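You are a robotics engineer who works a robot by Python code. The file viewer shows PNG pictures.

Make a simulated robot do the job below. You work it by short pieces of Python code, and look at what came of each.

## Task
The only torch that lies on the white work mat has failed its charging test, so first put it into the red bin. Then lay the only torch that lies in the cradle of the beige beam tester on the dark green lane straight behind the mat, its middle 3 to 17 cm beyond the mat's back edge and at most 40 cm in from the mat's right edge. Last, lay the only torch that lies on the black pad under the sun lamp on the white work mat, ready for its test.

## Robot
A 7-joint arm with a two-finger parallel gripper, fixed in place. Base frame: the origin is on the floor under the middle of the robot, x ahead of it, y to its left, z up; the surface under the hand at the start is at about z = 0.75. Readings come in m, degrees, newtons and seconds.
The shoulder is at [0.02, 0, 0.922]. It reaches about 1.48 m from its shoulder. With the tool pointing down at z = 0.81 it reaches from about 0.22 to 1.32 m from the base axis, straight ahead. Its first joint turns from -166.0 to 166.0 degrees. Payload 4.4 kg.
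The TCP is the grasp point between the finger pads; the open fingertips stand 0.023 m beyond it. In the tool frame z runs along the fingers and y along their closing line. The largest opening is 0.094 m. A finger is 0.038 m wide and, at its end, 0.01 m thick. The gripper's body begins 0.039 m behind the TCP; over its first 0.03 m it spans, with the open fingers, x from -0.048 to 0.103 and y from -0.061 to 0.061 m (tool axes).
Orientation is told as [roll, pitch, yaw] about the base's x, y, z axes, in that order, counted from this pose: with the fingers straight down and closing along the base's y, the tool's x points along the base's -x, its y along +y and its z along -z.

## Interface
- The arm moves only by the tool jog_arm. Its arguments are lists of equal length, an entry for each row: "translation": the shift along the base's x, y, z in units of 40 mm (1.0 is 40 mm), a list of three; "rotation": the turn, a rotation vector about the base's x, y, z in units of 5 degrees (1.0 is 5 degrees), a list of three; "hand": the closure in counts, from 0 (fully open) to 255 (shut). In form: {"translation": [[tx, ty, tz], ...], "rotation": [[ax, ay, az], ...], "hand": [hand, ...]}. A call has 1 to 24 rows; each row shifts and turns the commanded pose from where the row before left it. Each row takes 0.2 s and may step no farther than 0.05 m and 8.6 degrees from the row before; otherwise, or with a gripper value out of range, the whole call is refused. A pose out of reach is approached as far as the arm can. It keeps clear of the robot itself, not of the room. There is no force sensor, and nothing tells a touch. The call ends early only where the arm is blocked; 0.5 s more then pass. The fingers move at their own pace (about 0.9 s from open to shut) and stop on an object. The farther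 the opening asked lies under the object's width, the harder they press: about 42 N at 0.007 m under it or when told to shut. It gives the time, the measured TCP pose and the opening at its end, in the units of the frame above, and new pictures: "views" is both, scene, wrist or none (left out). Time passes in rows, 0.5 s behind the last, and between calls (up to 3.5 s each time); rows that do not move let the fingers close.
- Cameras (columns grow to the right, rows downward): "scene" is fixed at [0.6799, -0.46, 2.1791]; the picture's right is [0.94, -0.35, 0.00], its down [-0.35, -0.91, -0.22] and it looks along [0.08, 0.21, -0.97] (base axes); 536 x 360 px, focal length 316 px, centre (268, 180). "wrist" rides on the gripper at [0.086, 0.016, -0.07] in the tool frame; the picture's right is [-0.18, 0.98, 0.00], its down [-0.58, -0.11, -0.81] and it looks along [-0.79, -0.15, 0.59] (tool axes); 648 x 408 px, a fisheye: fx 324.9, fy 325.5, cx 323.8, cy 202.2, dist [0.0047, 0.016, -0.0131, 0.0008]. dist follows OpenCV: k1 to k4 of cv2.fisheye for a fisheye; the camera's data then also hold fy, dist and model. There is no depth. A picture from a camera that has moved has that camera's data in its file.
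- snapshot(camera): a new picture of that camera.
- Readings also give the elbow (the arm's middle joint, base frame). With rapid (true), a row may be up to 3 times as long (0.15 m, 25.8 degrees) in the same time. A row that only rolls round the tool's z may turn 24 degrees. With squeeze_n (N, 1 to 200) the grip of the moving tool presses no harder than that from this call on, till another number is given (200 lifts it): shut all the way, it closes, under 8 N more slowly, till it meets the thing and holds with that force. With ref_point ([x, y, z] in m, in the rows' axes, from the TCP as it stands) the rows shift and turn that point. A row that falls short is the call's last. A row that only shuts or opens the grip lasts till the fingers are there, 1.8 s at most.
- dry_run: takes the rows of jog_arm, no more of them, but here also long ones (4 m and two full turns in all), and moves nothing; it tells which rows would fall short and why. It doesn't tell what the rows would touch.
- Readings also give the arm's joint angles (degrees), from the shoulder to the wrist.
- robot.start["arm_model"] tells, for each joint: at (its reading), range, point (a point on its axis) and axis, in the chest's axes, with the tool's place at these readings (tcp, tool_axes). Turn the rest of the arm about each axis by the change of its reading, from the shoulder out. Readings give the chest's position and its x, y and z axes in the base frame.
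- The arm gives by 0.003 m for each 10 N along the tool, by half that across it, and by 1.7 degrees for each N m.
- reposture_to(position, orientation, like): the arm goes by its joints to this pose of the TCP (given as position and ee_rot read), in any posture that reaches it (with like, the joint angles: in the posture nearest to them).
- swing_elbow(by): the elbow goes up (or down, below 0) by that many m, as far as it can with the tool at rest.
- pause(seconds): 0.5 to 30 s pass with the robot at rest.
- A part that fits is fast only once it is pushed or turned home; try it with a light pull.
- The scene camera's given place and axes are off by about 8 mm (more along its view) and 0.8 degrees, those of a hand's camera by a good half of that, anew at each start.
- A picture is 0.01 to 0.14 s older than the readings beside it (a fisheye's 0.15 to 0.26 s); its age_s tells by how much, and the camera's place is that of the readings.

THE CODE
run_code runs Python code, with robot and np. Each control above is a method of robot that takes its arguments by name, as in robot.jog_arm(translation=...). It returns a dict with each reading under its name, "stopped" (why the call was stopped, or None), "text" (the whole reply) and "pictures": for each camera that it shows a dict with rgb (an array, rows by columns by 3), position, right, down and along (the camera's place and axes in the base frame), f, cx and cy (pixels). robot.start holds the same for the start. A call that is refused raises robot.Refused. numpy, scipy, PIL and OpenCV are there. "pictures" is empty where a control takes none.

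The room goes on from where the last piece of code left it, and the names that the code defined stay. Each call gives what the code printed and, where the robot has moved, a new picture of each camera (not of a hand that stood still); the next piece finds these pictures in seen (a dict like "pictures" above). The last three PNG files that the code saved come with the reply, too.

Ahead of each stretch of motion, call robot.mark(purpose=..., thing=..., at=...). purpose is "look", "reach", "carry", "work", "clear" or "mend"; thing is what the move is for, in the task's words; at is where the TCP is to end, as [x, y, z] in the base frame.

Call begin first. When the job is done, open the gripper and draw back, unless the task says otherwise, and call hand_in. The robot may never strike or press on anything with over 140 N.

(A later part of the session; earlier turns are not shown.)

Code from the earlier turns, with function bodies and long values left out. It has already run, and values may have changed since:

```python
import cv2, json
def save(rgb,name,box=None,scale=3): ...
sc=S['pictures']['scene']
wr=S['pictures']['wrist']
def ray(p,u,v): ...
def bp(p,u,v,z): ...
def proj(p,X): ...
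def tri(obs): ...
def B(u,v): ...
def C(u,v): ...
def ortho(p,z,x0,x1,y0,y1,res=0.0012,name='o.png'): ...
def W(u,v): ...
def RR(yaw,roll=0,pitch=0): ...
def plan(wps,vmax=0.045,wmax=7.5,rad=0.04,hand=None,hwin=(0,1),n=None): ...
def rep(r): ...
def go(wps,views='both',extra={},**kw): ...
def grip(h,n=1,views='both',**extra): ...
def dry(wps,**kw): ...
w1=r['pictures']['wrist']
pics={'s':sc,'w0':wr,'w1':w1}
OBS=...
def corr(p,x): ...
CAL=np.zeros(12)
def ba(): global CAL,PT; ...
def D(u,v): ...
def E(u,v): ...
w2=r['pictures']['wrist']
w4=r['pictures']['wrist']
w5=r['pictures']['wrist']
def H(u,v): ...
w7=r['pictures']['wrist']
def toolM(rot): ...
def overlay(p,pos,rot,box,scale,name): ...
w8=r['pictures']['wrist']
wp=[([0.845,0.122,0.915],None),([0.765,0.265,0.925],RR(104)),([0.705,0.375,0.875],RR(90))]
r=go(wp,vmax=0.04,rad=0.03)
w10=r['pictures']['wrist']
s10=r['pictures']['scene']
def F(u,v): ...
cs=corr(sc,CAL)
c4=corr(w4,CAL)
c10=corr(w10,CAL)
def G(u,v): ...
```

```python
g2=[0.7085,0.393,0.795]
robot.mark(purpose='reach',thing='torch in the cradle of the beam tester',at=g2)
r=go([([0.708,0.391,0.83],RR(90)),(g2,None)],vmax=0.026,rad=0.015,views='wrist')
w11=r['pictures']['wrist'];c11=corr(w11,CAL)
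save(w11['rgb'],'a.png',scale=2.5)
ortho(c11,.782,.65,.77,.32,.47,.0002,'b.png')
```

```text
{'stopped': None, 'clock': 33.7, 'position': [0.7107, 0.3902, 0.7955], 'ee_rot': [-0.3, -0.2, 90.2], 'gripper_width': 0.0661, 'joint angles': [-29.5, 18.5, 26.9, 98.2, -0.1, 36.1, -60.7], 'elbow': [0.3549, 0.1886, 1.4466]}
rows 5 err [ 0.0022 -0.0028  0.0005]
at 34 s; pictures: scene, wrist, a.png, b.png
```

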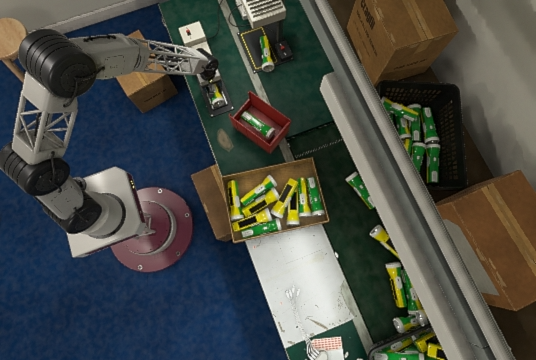

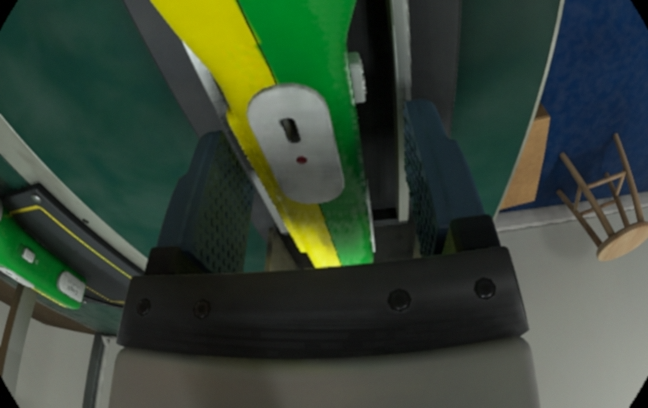

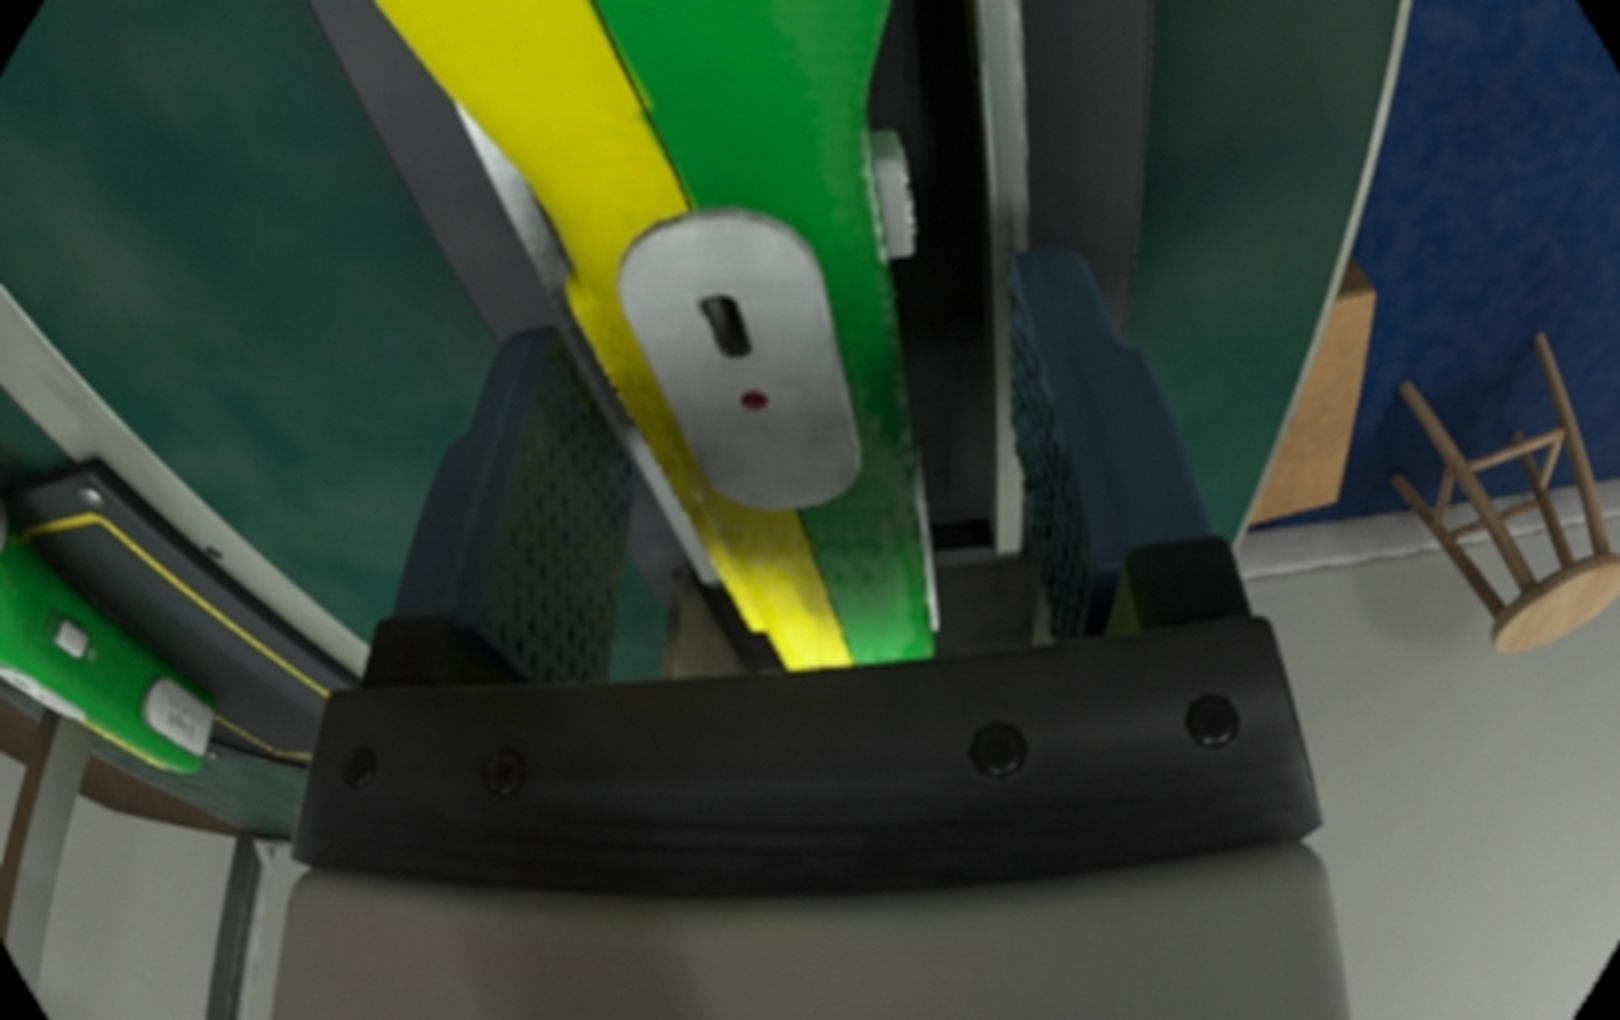

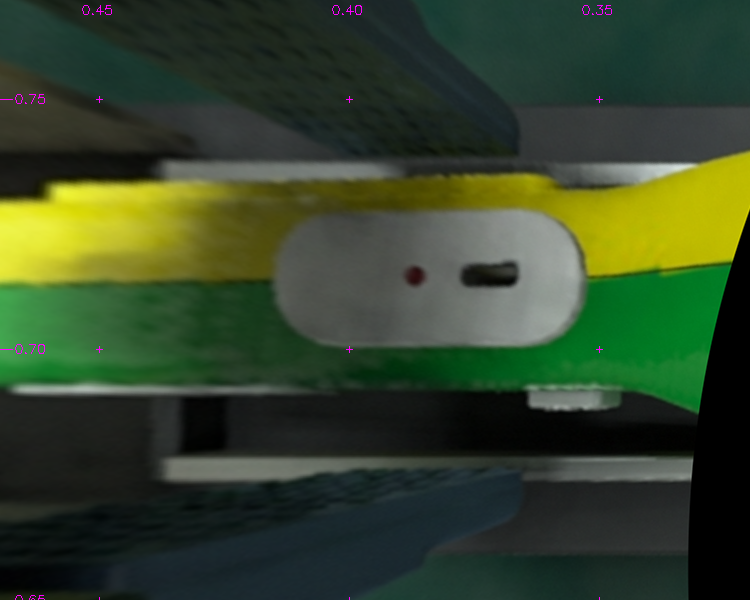

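```python
print('LED',tri([(c10,*W(781,185)),(c11,*W(754,401))]))
print('sw far',tri([(c10,*W(872,114)),(c11,*W(910,256))]))
print('railB end',tri([(c10,*W(962,376)),(c11,*W(1009,553))]))
r=grip(255,views='wrist'); w12=r['pictures']['wrist']
robot.mark(purpose='carry',thing='torch from the beam tester to the dark green lane',at=[1.02,-0.60,0.785])
if 0.03<r['gripper_width']<0.045:
    r=go([([0.7085,0.392,0.82],None),([0.7085,0.383,0.855],None)],vmax=0.022,rad=0.01)
w13=r['pictures']['wrist']
save(w12['rgb'],'a.png',scale=2);save(w13['rgb'],'b.png',scale=2)
```

```text
LED (array([0.7109, 0.3748, 0.7943]), [array([-0.8, -0.1]), array([1.4, 0.2])])
sw far (array([0.6891, 0.3736, 0.7698]), [array([ 0.2, -0.1]), array([-0.3,  0.1])])
railB end (array([0.672 , 0.479 , 0.7562]), [array([ 0.2, -0.1]), array([-0.3,  0.1])])
{'stopped': None, 'clock': 34.7, 'position': [0.7108, 0.3903, 0.7959], 'ee_rot': [-0.3, -0.2, 90.2], 'gripper_width': 0.0335, 'joint angles': [-29.5, 18.5, 26.9, 98.2, -0.1, 36.1, -60.7], 'elbow': [0.3522, 0.1882, 1.4469]}
{'stopped': None, 'clock': 36.0, 'position': [0.7098, 0.3809, 0.8551], 'ee_rot': [-0.3, -0.3, 90.2], 'gripper_width': 0.0335, 'joint angles': [-28.9, 15.1, 25.3, 99.1, 0.0, 40.2, -61.3], 'elbow': [0.3209, 0.1668, 1.4785]}
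rows 5 err [ 0.0013 -0.0021  0.0001]
at 36 s; pictures: scene, wrist, a.png, b.png
```

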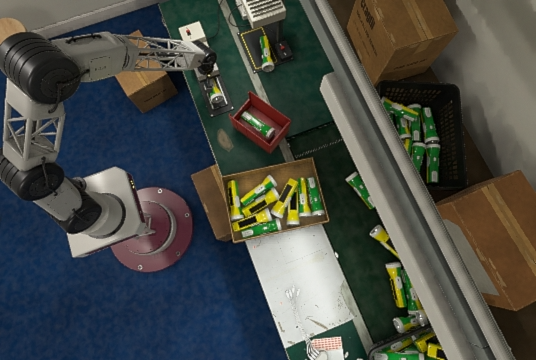

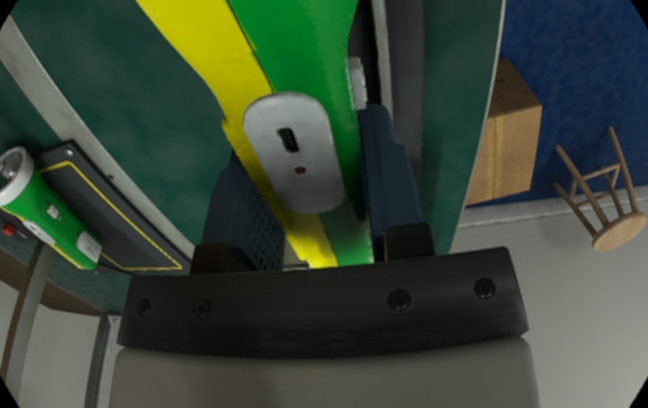

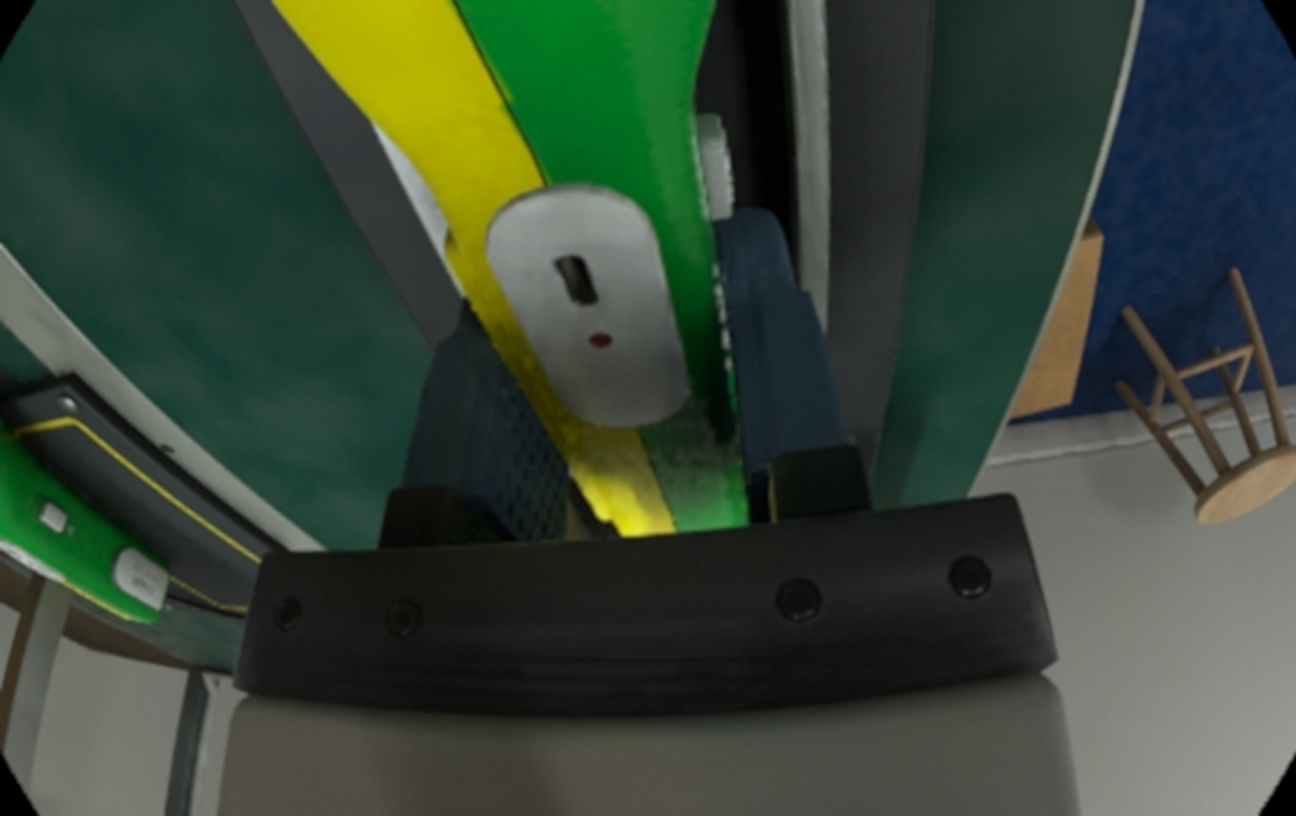

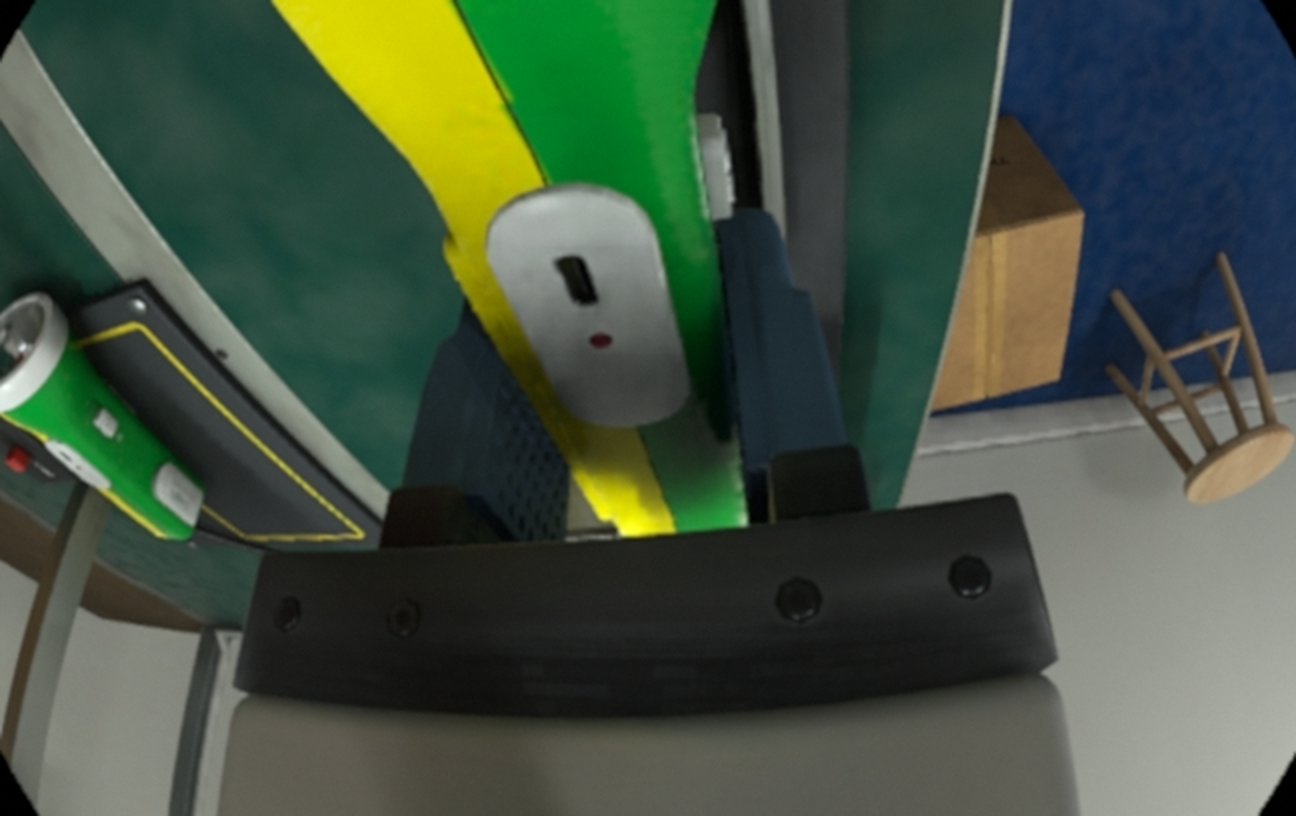

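```python
def samp(p,z,x0,x1,y0,y1,res=.001):
    X,Y=np.meshgrid(np.arange(x0,x1,res),np.arange(y0,y1,res),indexing='ij')
    uv=proj(corr(p,CAL),np.stack([X.ravel(),Y.ravel(),np.full(X.size,z)],1)).astype(np.float32)
    g=np.asarray(p['rgb'])[...,1].astype(np.float32)
    im=cv2.remap(g,uv[:,0].reshape(X.shape),uv[:,1].reshape(X.shape),cv2.INTER_LINEAR)
    return cv2.GaussianBlur(im,(0,0),2.5)-cv2.GaussianBlur(im,(0,0),12)
def ncc(a,b): a=a-a.mean();b=b-b.mean();return float((a*b).sum()/np.sqrt((a*a).sum()*(b*b).sum()))
for z in np.arange(.725,.765,.004):
    box=(.96,1.05,-.66,-.57)
    a=samp(w1,z,*box);b=samp(w5,z,*box);c=samp(wr,z,.98,1.08,-.57,-.47);d=samp(sc,z,.98,1.08,-.57,-.47)
    e=samp(w1,z,.96,1.04,-.79,-.72);f=samp(w2,z,.96,1.04,-.79,-.72)
    g=samp(w7,z,.96,1.04,-.65,-.60);h=samp(w1,z,.96,1.04,-.65,-.60)
    print(round(z,3),round(ncc(a,b),3),round(ncc(c,d),3),round(ncc(e,f),3),round(ncc(g,h),3))
c1=corr(w1,CAL);c5=corr(w5,CAL)
print('mat back edge',bp(c1,*W(845,660),.752),bp(c1,*W(748,372),.752),bp(c5,*H(562,458),.752))
s5c=corr(sc,CAL);s5c['rgb']=s10['rgb'];ortho(s5c,.752,.55,1.25,-1.0,-.3,.0007,'a.png')
```

```text
0.725 0.036 -0.07 0.252 -0.073
0.729 0.03 -0.061 0.286 -0.174
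0.733 0.033 -0.017 0.309 -0.246
0.737 0.054 0.118 0.513 -0.252
0.741 0.07 0.352 0.633 -0.178
0.745 0.119 0.642 0.758 -0.139
0.749 0.186 0.86 0.867 -0.118
0.753 0.263 0.913 0.571 -0.097
0.757 0.344 0.791 0.248 -0.086
0.761 0.375 0.557 0.013 -0.099
0.765 0.334 0.292 -0.084 -0.148
mat back edge [ 0.9382 -0.4129  0.752 ] [ 0.9363 -0.657   0.752 ] [ 0.9411 -0.4109  0.752 ]
at 36 s; pictures: a.png
```

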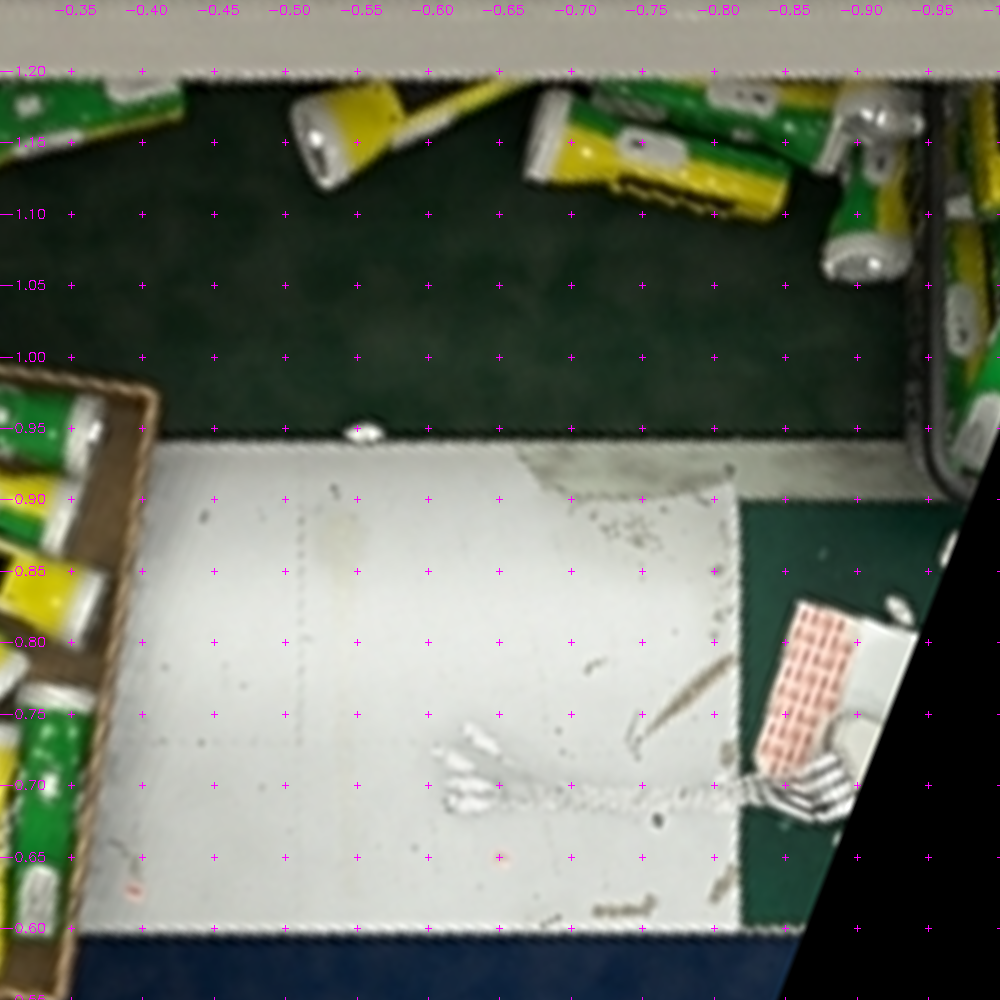

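```python
wp=[([0.722,0.325,0.94],None),([0.81,0.04,0.95],None),([0.995,-0.49,0.925],None),([1.02,-0.575,0.885],None)]
rows,pp,rr=plan(wp,vmax=0.047,n=24);print(np.round(pp,3),np.linalg.norm(np.diff(pp,axis=0),axis=1).max())
dry(wp,vmax=0.047,n=24)
assert np.linalg.norm(np.diff(pp,axis=0),axis=1).max()<0.0498
r=go(wp,vmax=0.047,n=24)
w14=r['pictures']['wrist'];save(w14['rgb'],'a.png',scale=2)
```

```text
[[ 0.709  0.383  0.855]
 [ 0.711  0.371  0.873]
 [ 0.717  0.348  0.906]
 [ 0.725  0.317  0.934]
 [ 0.738  0.274  0.942]
 [ 0.752  0.229  0.943]
 [ 0.766  0.183  0.945]
 [ 0.78   0.138  0.947]
 [ 0.794  0.092  0.948]
 [ 0.808  0.047  0.949]
 [ 0.823  0.002  0.948]
 [ 0.839 -0.043  0.946]
 [ 0.855 -0.088  0.944]
 [ 0.87  -0.133  0.942]
 [ 0.886 -0.178  0.94 ]
 [ 0.902 -0.223  0.938]
 [ 0.917 -0.267  0.935]
 [ 0.933 -0.312  0.933]
 [ 0.949 -0.357  0.931]
 [ 0.964 -0.402  0.929]
 [ 0.98  -0.447  0.927]
 [ 0.995 -0.491  0.921]
 [ 1.008 -0.533  0.905]
 [ 1.016 -0.563  0.891]
 [ 1.02  -0.575  0.885]] 0.047594457703774316
24 every row is in reach
{'stopped': None, 'clock': 41.3, 'position': [1.0221, -0.5782, 0.8855], 'ee_rot': [-0.3, -0.3, 90.2], 'gripper_width': 0.0335, 'joint angles': [30.0, 48.5, 10.4, 55.8, 0.3, 65.0, -120.3], 'elbow': [0.5101, -0.2836, 1.2806]}
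rows 24 err [ 0.0021 -0.0032  0.0005]
at 41 s; pictures: scene, wrist, a.png
```

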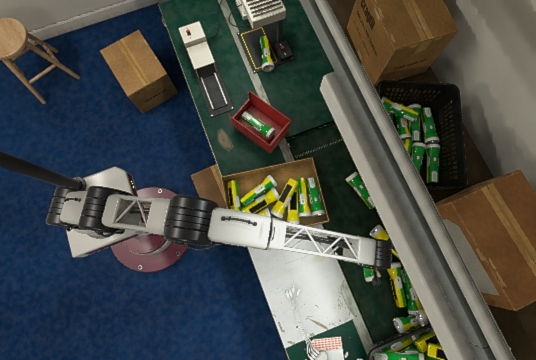

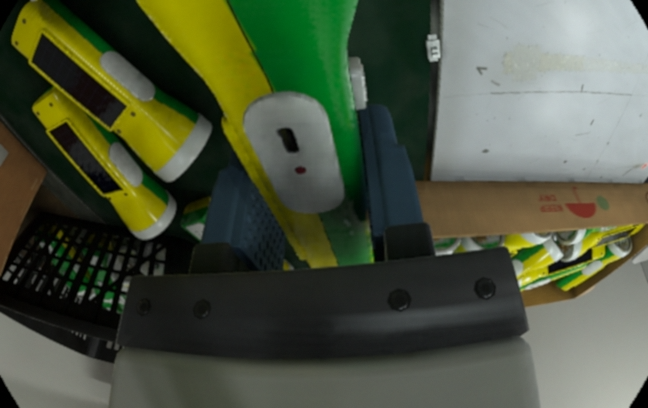

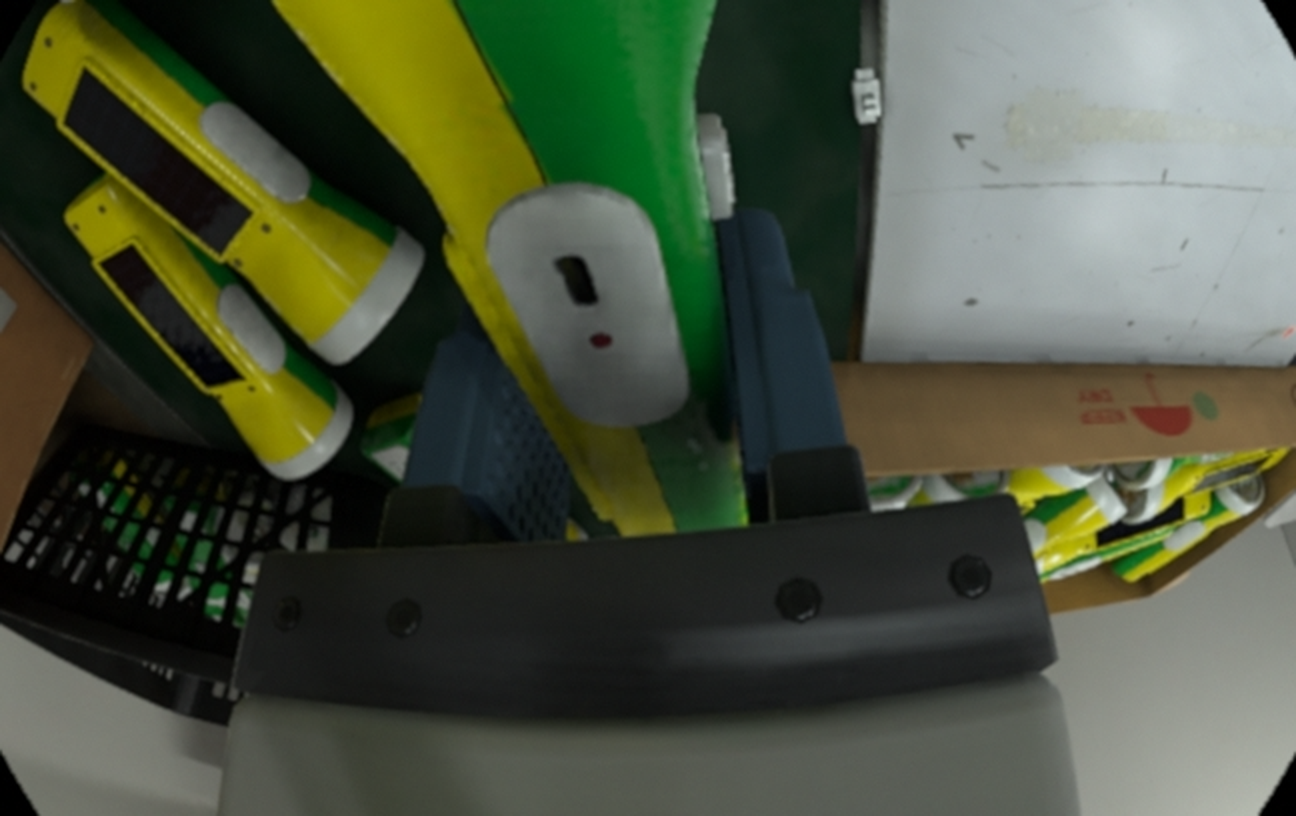

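```python
robot.mark(purpose='carry',thing='torch from the beam tester to the dark green lane',at=[1.024,-0.597,0.79])
r=go([([1.024,-0.595,0.84],None),([1.024,-0.597,0.79],None)],vmax=0.024,rad=0.015)
w15=r['pictures']['wrist']
print(np.abs(w15['rgb'][60:220,230:380].astype(float)-w14['rgb'][60:220,230:380]).mean())
save(w15['rgb'],'a.png',scale=2)
# lamp views
save(np.clip(255*(w4['rgb']/255)**.8,0,255),'b.png',(0,140,230,408),4)
save(np.clip(255*(w10['rgb']/255)**.8,0,255),'c.png',(0,110,230,408),4)
```

```text
{'stopped': None, 'clock': 43.0, 'position': [1.0256, -0.5969, 0.7907], 'ee_rot': [-0.3, -0.3, 90.2], 'gripper_width': 0.0335, 'joint angles': [30.8, 53.2, 11.8, 53.7, 0.3, 61.2, -121.2], 'elbow': [0.5331, -0.3057, 1.2233]}
rows 6 err [0.0016 0.0001 0.0007]
3.931513888888889
at 43 s; pictures: scene, wrist, a.png, b.png, c.png
```

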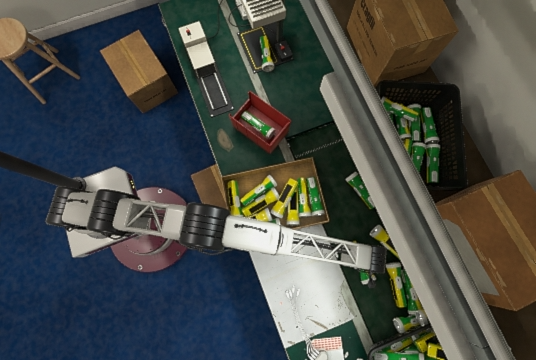

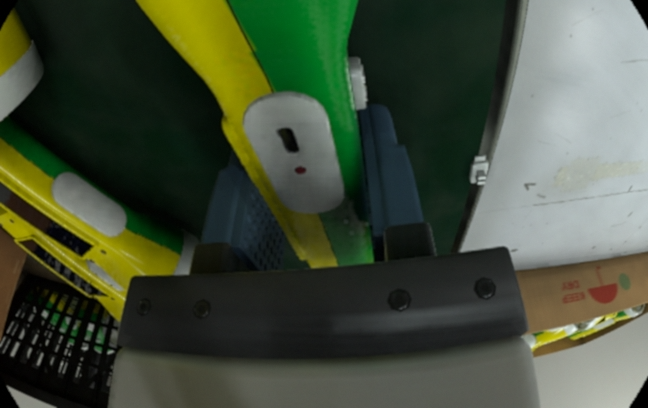

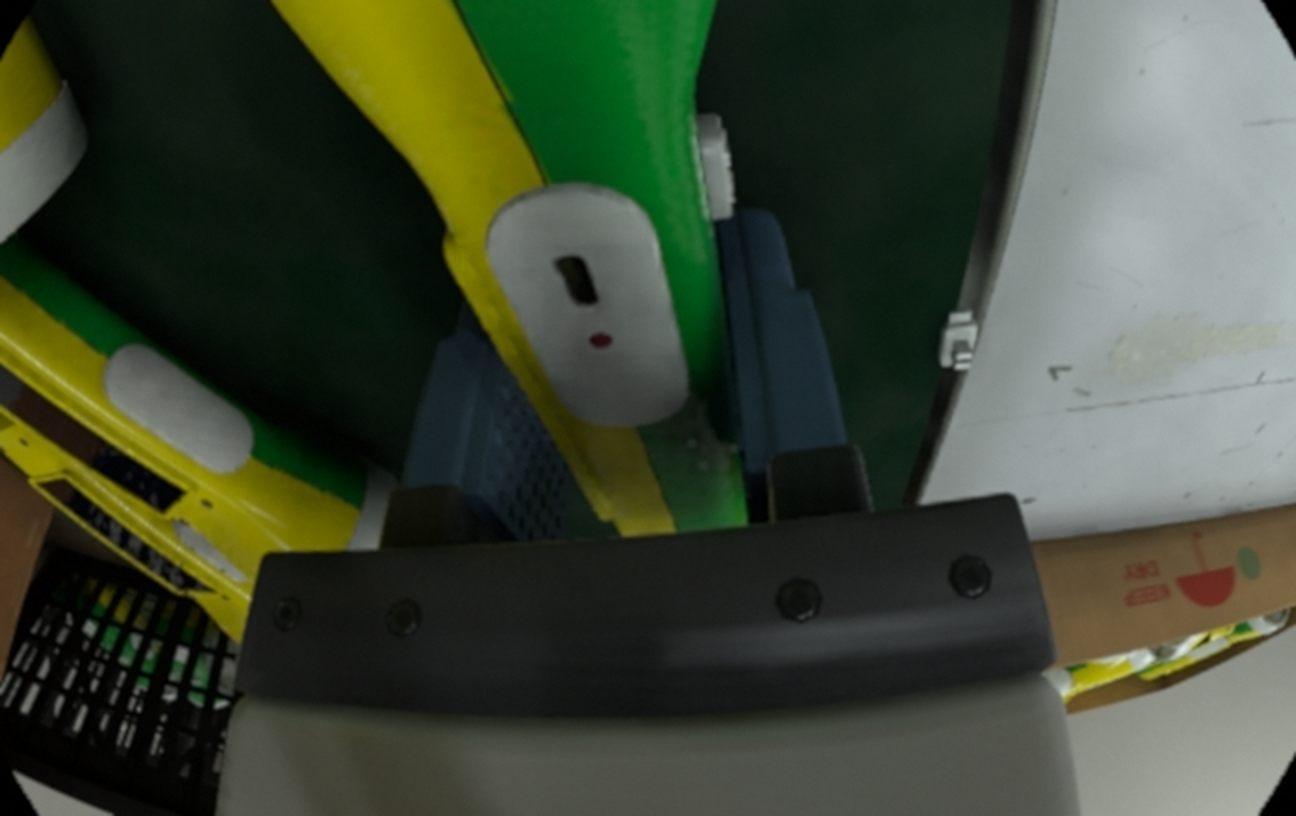

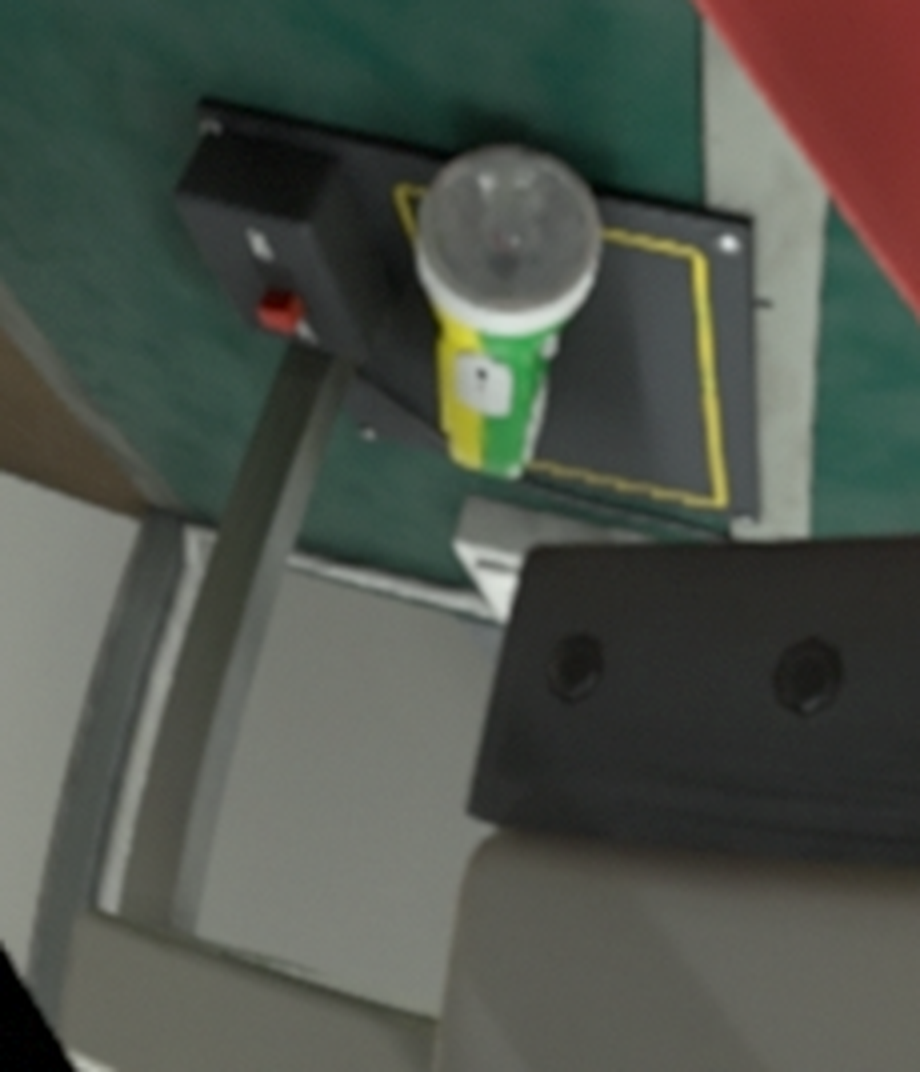

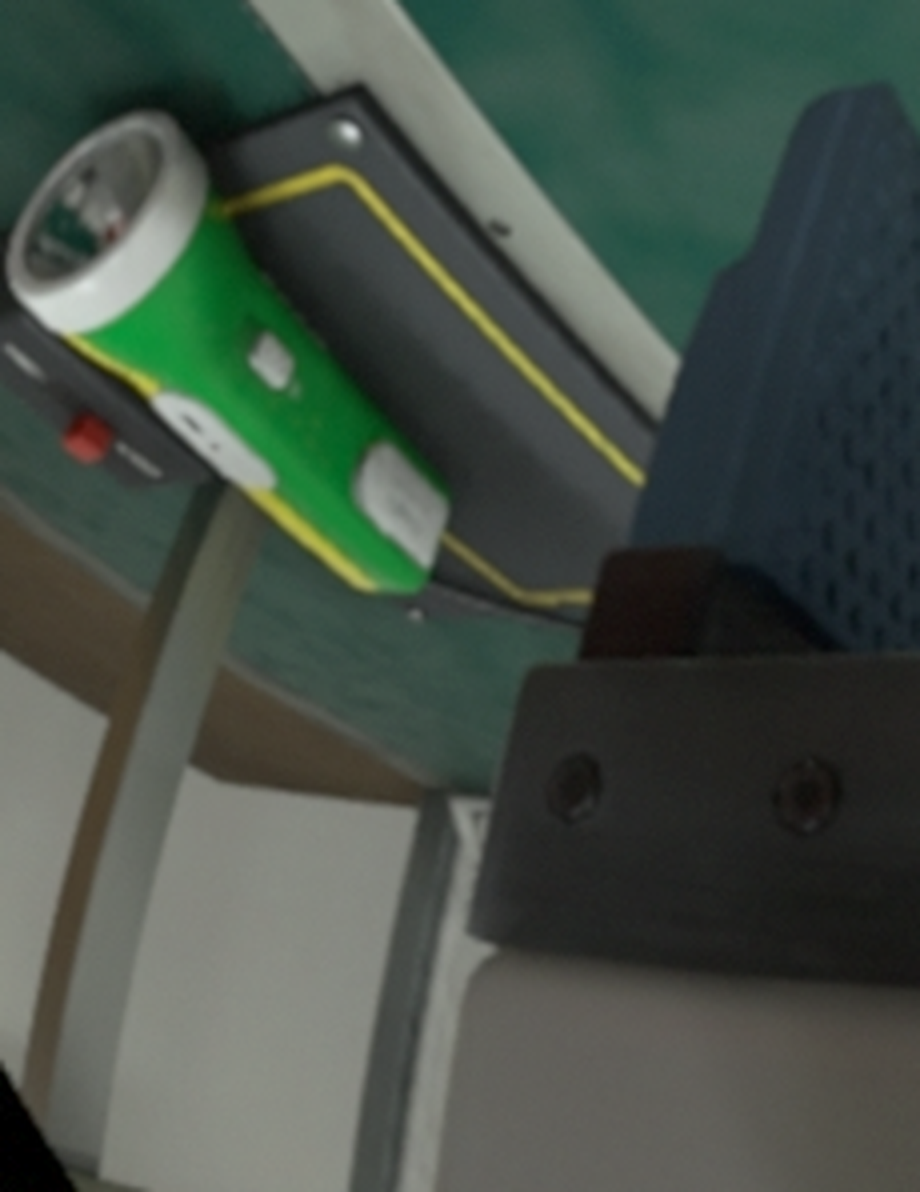

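```python
def J(u,v): return (u/4-.5,140+v/4-.5)
def K(u,v): return (u/4-.5,110+v/4-.5)
c8=corr(w8,CAL)
save(np.clip(255*(sc['rgb']/255)**.8,0,255),'a.png',(225,0,305,80),13)
X,e=tri([(cs,*B(749,110)),(c4,*J(95,908)),(c8,*H(45,768))]);print('lamp corner',X,e)
for z in (X[2],):
    print('near-left',bp(cs,*B(558,170),z))
print('post',tri([(c4,*J(180,930)),(c10,*K(48,1155))]))
print('post low',tri([(c4,*J(330,372)),(c10,*K(222,490))]))
print('sw3',tri([(c4,*J(549,347)),(c10,*K(270,360)),(cs,*B(613,345))]))
print('label3',tri([(c10,*K(402,503)),(c11,*W(180,718)),(corr(w13,CAL),*H(179,495))]))
print('tail3',tri([(c4,*J(485,470)),(c10,*K(378,588)),(cs,*B(621,218))]))
print('box corner',tri([(c4,*J(308,215)),(cs,*B(727,352))]))
s_=dict(cs);ortho(s_,.785,.88,1.2,.3,.7,.0004,'b.png')
```

```text
lamp corner [1.0943 0.4403 1.0143] [array([-0.1, -0. ]), array([-1.3,  0.7]), array([ 0.9, -0.8])]
near-left [0.9513 0.4438 1.0143]
post (array([1.0969, 0.5123, 1.0113]), [array([-0. , -0.5]), array([-0. ,  0.6])])
post low (array([1.1   , 0.5118, 0.7849]), [array([ 1. , -2.3]), array([-0.7,  2.9])])
sw3 (array([0.9895, 0.4475, 0.7878]), [array([ 1.5, -0.1]), array([-0.4,  0.5]), array([ 0.3, -0.1])])
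label3 (array([1.0281, 0.5347, 0.7757]), [array([-1.7, -0. ]), array([0.1, 0.7]), array([ 1.6, -0.6])])
tail3 (array([1.0338, 0.5458, 0.8012]), [array([-0.6,  0.5]), array([1. , 0.3]), array([0.2, 0.3])])
box corner (array([1.0763, 0.408 , 0.7832]), [array([1.7, 1.3]), array([0.6, 0.2])])
at 43 s; pictures: a.png, b.png
```

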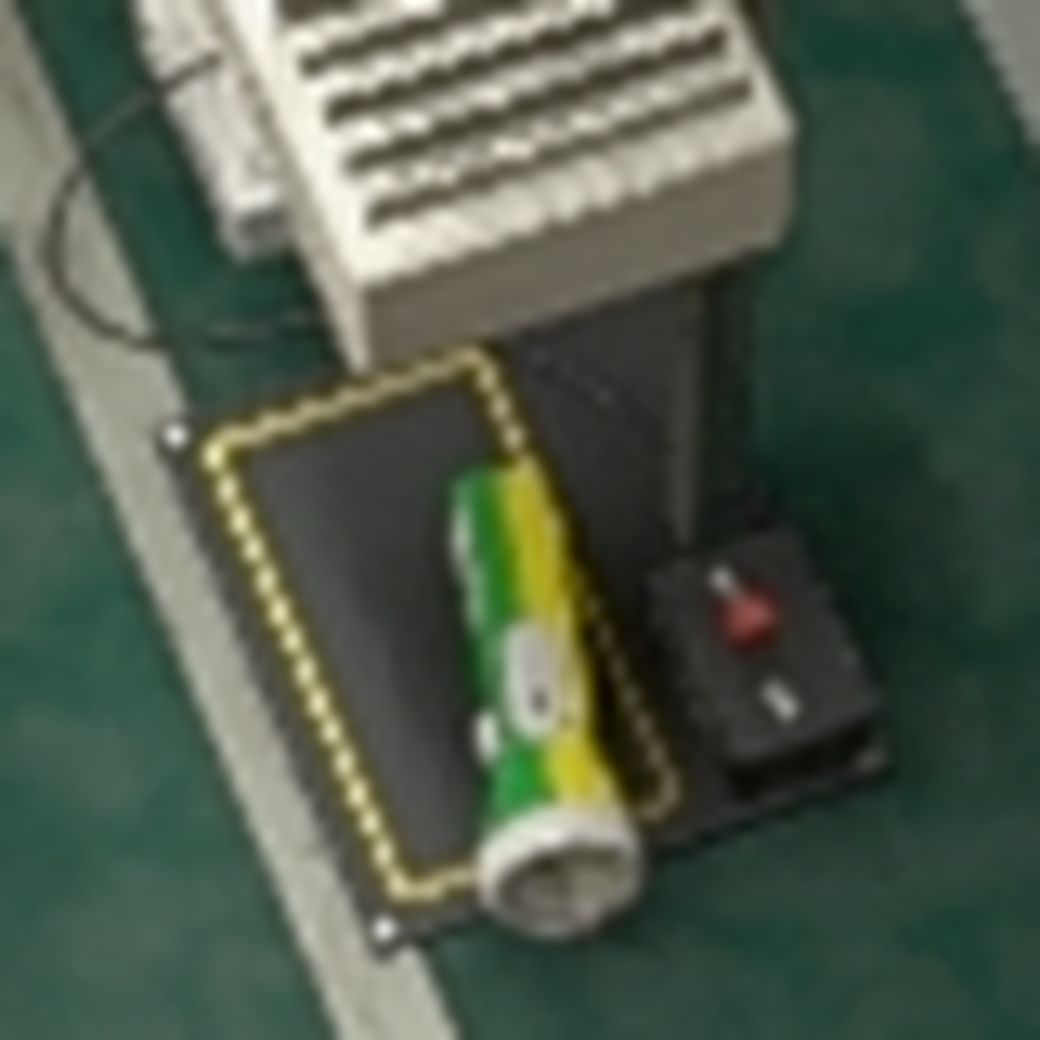

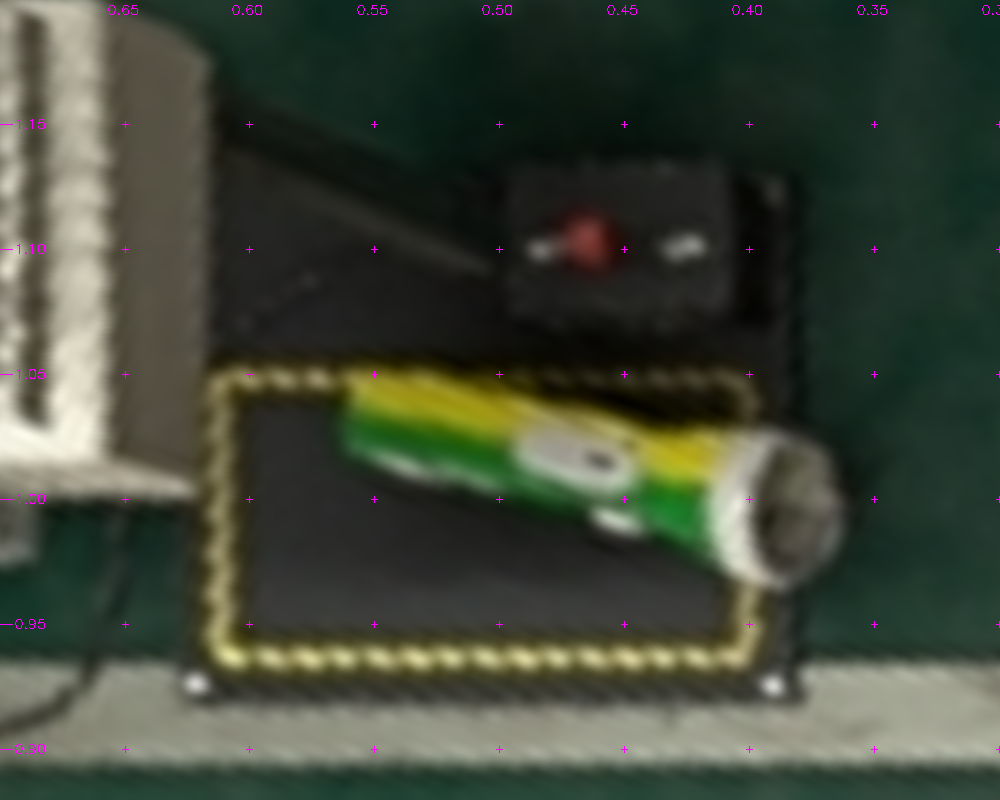

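```python
R3=RR(77.1,pitch=-29); M3=R3.as_matrix()@np.diag([-1,1,-1]); print(M3)
u3=np.array([np.cos(np.radians(77.1)),np.sin(np.radians(77.1)),0])
g3=np.array([0.9950,0.382,0.792])+0.096*u3; print(g3)
boxes={'lamp':([.949,.438,1.012],[1.097,.62,1.075]),'post':([1.086,.499,.75],[1.113,.526,1.02]),'swbox':([1.072,.405,.75],[1.136,.497,.787]),'redsw':([1.09,.445,.78],[1.112,.47,.803])}
def hand_pts(p,R,op=.058):
    M=R.as_matrix()@np.diag([-1,1,-1]); out={}
    def bx(a,b,n=7): return np.array(np.meshgrid(*[np.linspace(a[i],b[i],n) for i in range(3)])).reshape(3,-1).T
    out['body']=bx([-.048,-.061,-.11],[.03,.061,-.039])@M.T+p
    out['fing']=np.r_[bx([-.019,op/2,-.039],[.019,op/2+.015,.023]),bx([-.019,-op/2-.015,-.039],[.019,-op/2,.023])]@M.T+p
    out['cam']=bx([.078,.003,-.092],[.112,.033,-.06],4)@M.T+p
    wc=p-.177*M[:,2]; az=np.arctan2(wc[1],wc[0]-.02); f=np.array([np.cos(az)*.9,np.sin(az)*.9,-.436]); ax=np.cross(f,M[:,2]);ax/=np.linalg.norm(ax); e2=np.cross(ax,f)
    out['wrist']=np.array([wc+ax*s+.047*(np.cos(t)*f+np.sin(t)*e2) for s in np.linspace(-.052,.052,5) for t in np.linspace(0,6.28,24)])
    out['fore']=bx([-.3,-.05,-.05],[0,.05,.05],9)@np.array([f,ax,e2])+wc
    return out
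ub=np.array([-.509,.861,0]);nb=np.array([.861,.509,0])
def clear(pp,rr):
    res={}
    for p,R in zip(pp,rr):
        for k,Q in hand_pts(p,R).items():
            for n,(a,b) in boxes.items():
                d=np.linalg.norm(np.maximum(np.maximum(np.array(a)-Q,Q-np.array(b)),0),axis=1).min(); res[n,k]=min(res.get((n,k),9),d)
            q=Q-[.8494,.1136,0]; d=np.linalg.norm(np.maximum(np.stack([abs(q@ub)-.12,abs(q@nb)-.077,q[:,2]-.877],1),0),axis=1).min(); res['bin',k]=min(res.get(('bin',k),9),d)
    print({k:round(v,3) for k,v in res.items() if v<.05})
pre=g3-0.075*u3+[0,0,.085];print(pre)
wp=[([1.024,-0.59,0.86],None),([1.022,-0.45,0.915],RR(88,pitch=-4)),([1.01,0.22,0.925],RR(79,pitch=-26)),(pre,R3)]
rows,pp,rr=plan(wp,vmax=.047,n=24);print(np.linalg.norm(np.diff(pp,axis=0),axis=1).max());clear(pp,rr)
clear([pre+(g3-pre)*t for t in np.linspace(0,1,8)],[R3]*8)
dry(wp+[(g3,R3)],vmax=.047,n=24)
```

```text
[[-0.1953 -0.9748  0.1082]
 [-0.8525  0.2233  0.4726]
 [-0.4848 -0.     -0.8746]]
[1.0164 0.4756 0.792 ]
[0.9997 0.4025 0.877 ]
0.048426901680201084
{('lamp', 'body'): np.float64(0.038), ('bin', 'fing'): np.float64(0.017), ('bin', 'cam'): np.float64(0.047)}
{('lamp', 'body'): np.float64(0.037), ('post', 'body'): np.float64(0.015), ('swbox', 'body'): np.float64(0.025), ('redsw', 'body'): np.float64(0.029), ('post', 'fing'): np.float64(0.021), ('swbox', 'fing'): np.float64(0.006), ('redsw', 'fing'): np.float64(0.029), ('lamp', 'wrist'): np.float64(0.016), ('lamp', 'fore'): np.float64(0.019)}
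24 every row is in reach
at 43 s; pictures: scene, wrist
```

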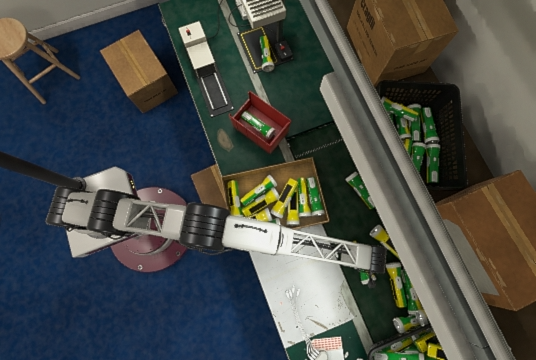

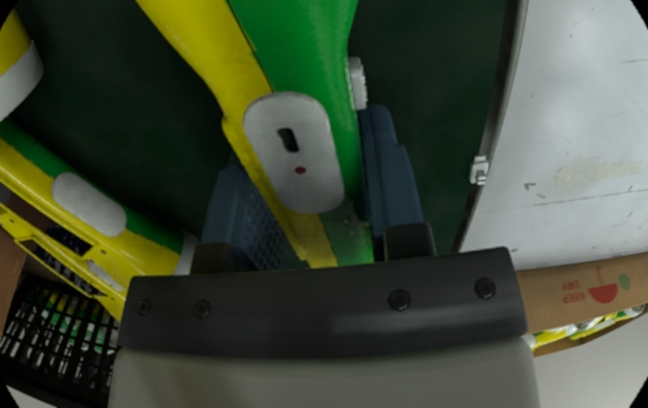

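```python
R3=RR(77.1,pitch=-31)
robot.mark(purpose='clear',thing='torch on the dark green lane',at=[1.024,-0.59,0.86])
r=grip(97,views='wrist');w16=r['pictures']['wrist']
robot.mark(purpose='reach',thing='torch on the black pad under the sun lamp',at=g3.tolist())
wp=[([1.024,-0.595,0.86],None),([1.022,-0.45,0.915],RR(88,pitch=-4)),([1.012,0.18,0.935],RR(79,pitch=-27)),(pre,R3)]
rows,pp,rr=plan(wp,vmax=.047,n=24);mx=np.linalg.norm(np.diff(pp,axis=0),axis=1).max();print(mx,pp[:4]);clear(pp,rr)
assert mx<.0498
r=go(wp,vmax=.047,n=24)
w17=r['pictures']['wrist'];s17=r['pictures']['scene'];c17=corr(w17,CAL)
save(w17['rgb'],'a.png',scale=2.5)
ortho(c17,.785,.92,1.14,.34,.62,.0003,'b.png')
save(np.clip(255*(s17['rgb']/255)**.8,0,255),'c.png',(215,0,315,100),10)
```

```text
{'stopped': None, 'clock': 43.8, 'position': [1.0256, -0.5969, 0.7906], 'ee_rot': [-0.3, -0.3, 90.2], 'gripper_width': 0.0582, 'joint angles': [30.8, 53.2, 11.8, 53.6, 0.3, 61.2, -121.2], 'elbow': [0.5331, -0.3057, 1.2233]}
0.04868854157965579 [[ 1.024  -0.597   0.79  ]
 [ 1.024  -0.5964  0.8119]
 [ 1.0239 -0.5889  0.8488]
 [ 1.0235 -0.5558  0.8749]]
{('lamp', 'body'): np.float64(0.042), ('bin', 'fing'): np.float64(0.026), ('bin', 'cam'): np.float64(0.044)}
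{'stopped': None, 'clock': 49.3, 'position': [0.9983, 0.4014, 0.8782], 'ee_rot': [-0.2, -31.2, 77.2], 'gripper_width': 0.0582, 'joint angles': [-18.0, 34.6, 16.6, 76.8, 40.9, 42.5, -87.7], 'elbow': [0.4838, 0.152, 1.3723]}
rows 24 err [-0.0014 -0.0011  0.0012]
at 49 s; pictures: scene, wrist, a.png, b.png, c.png
```

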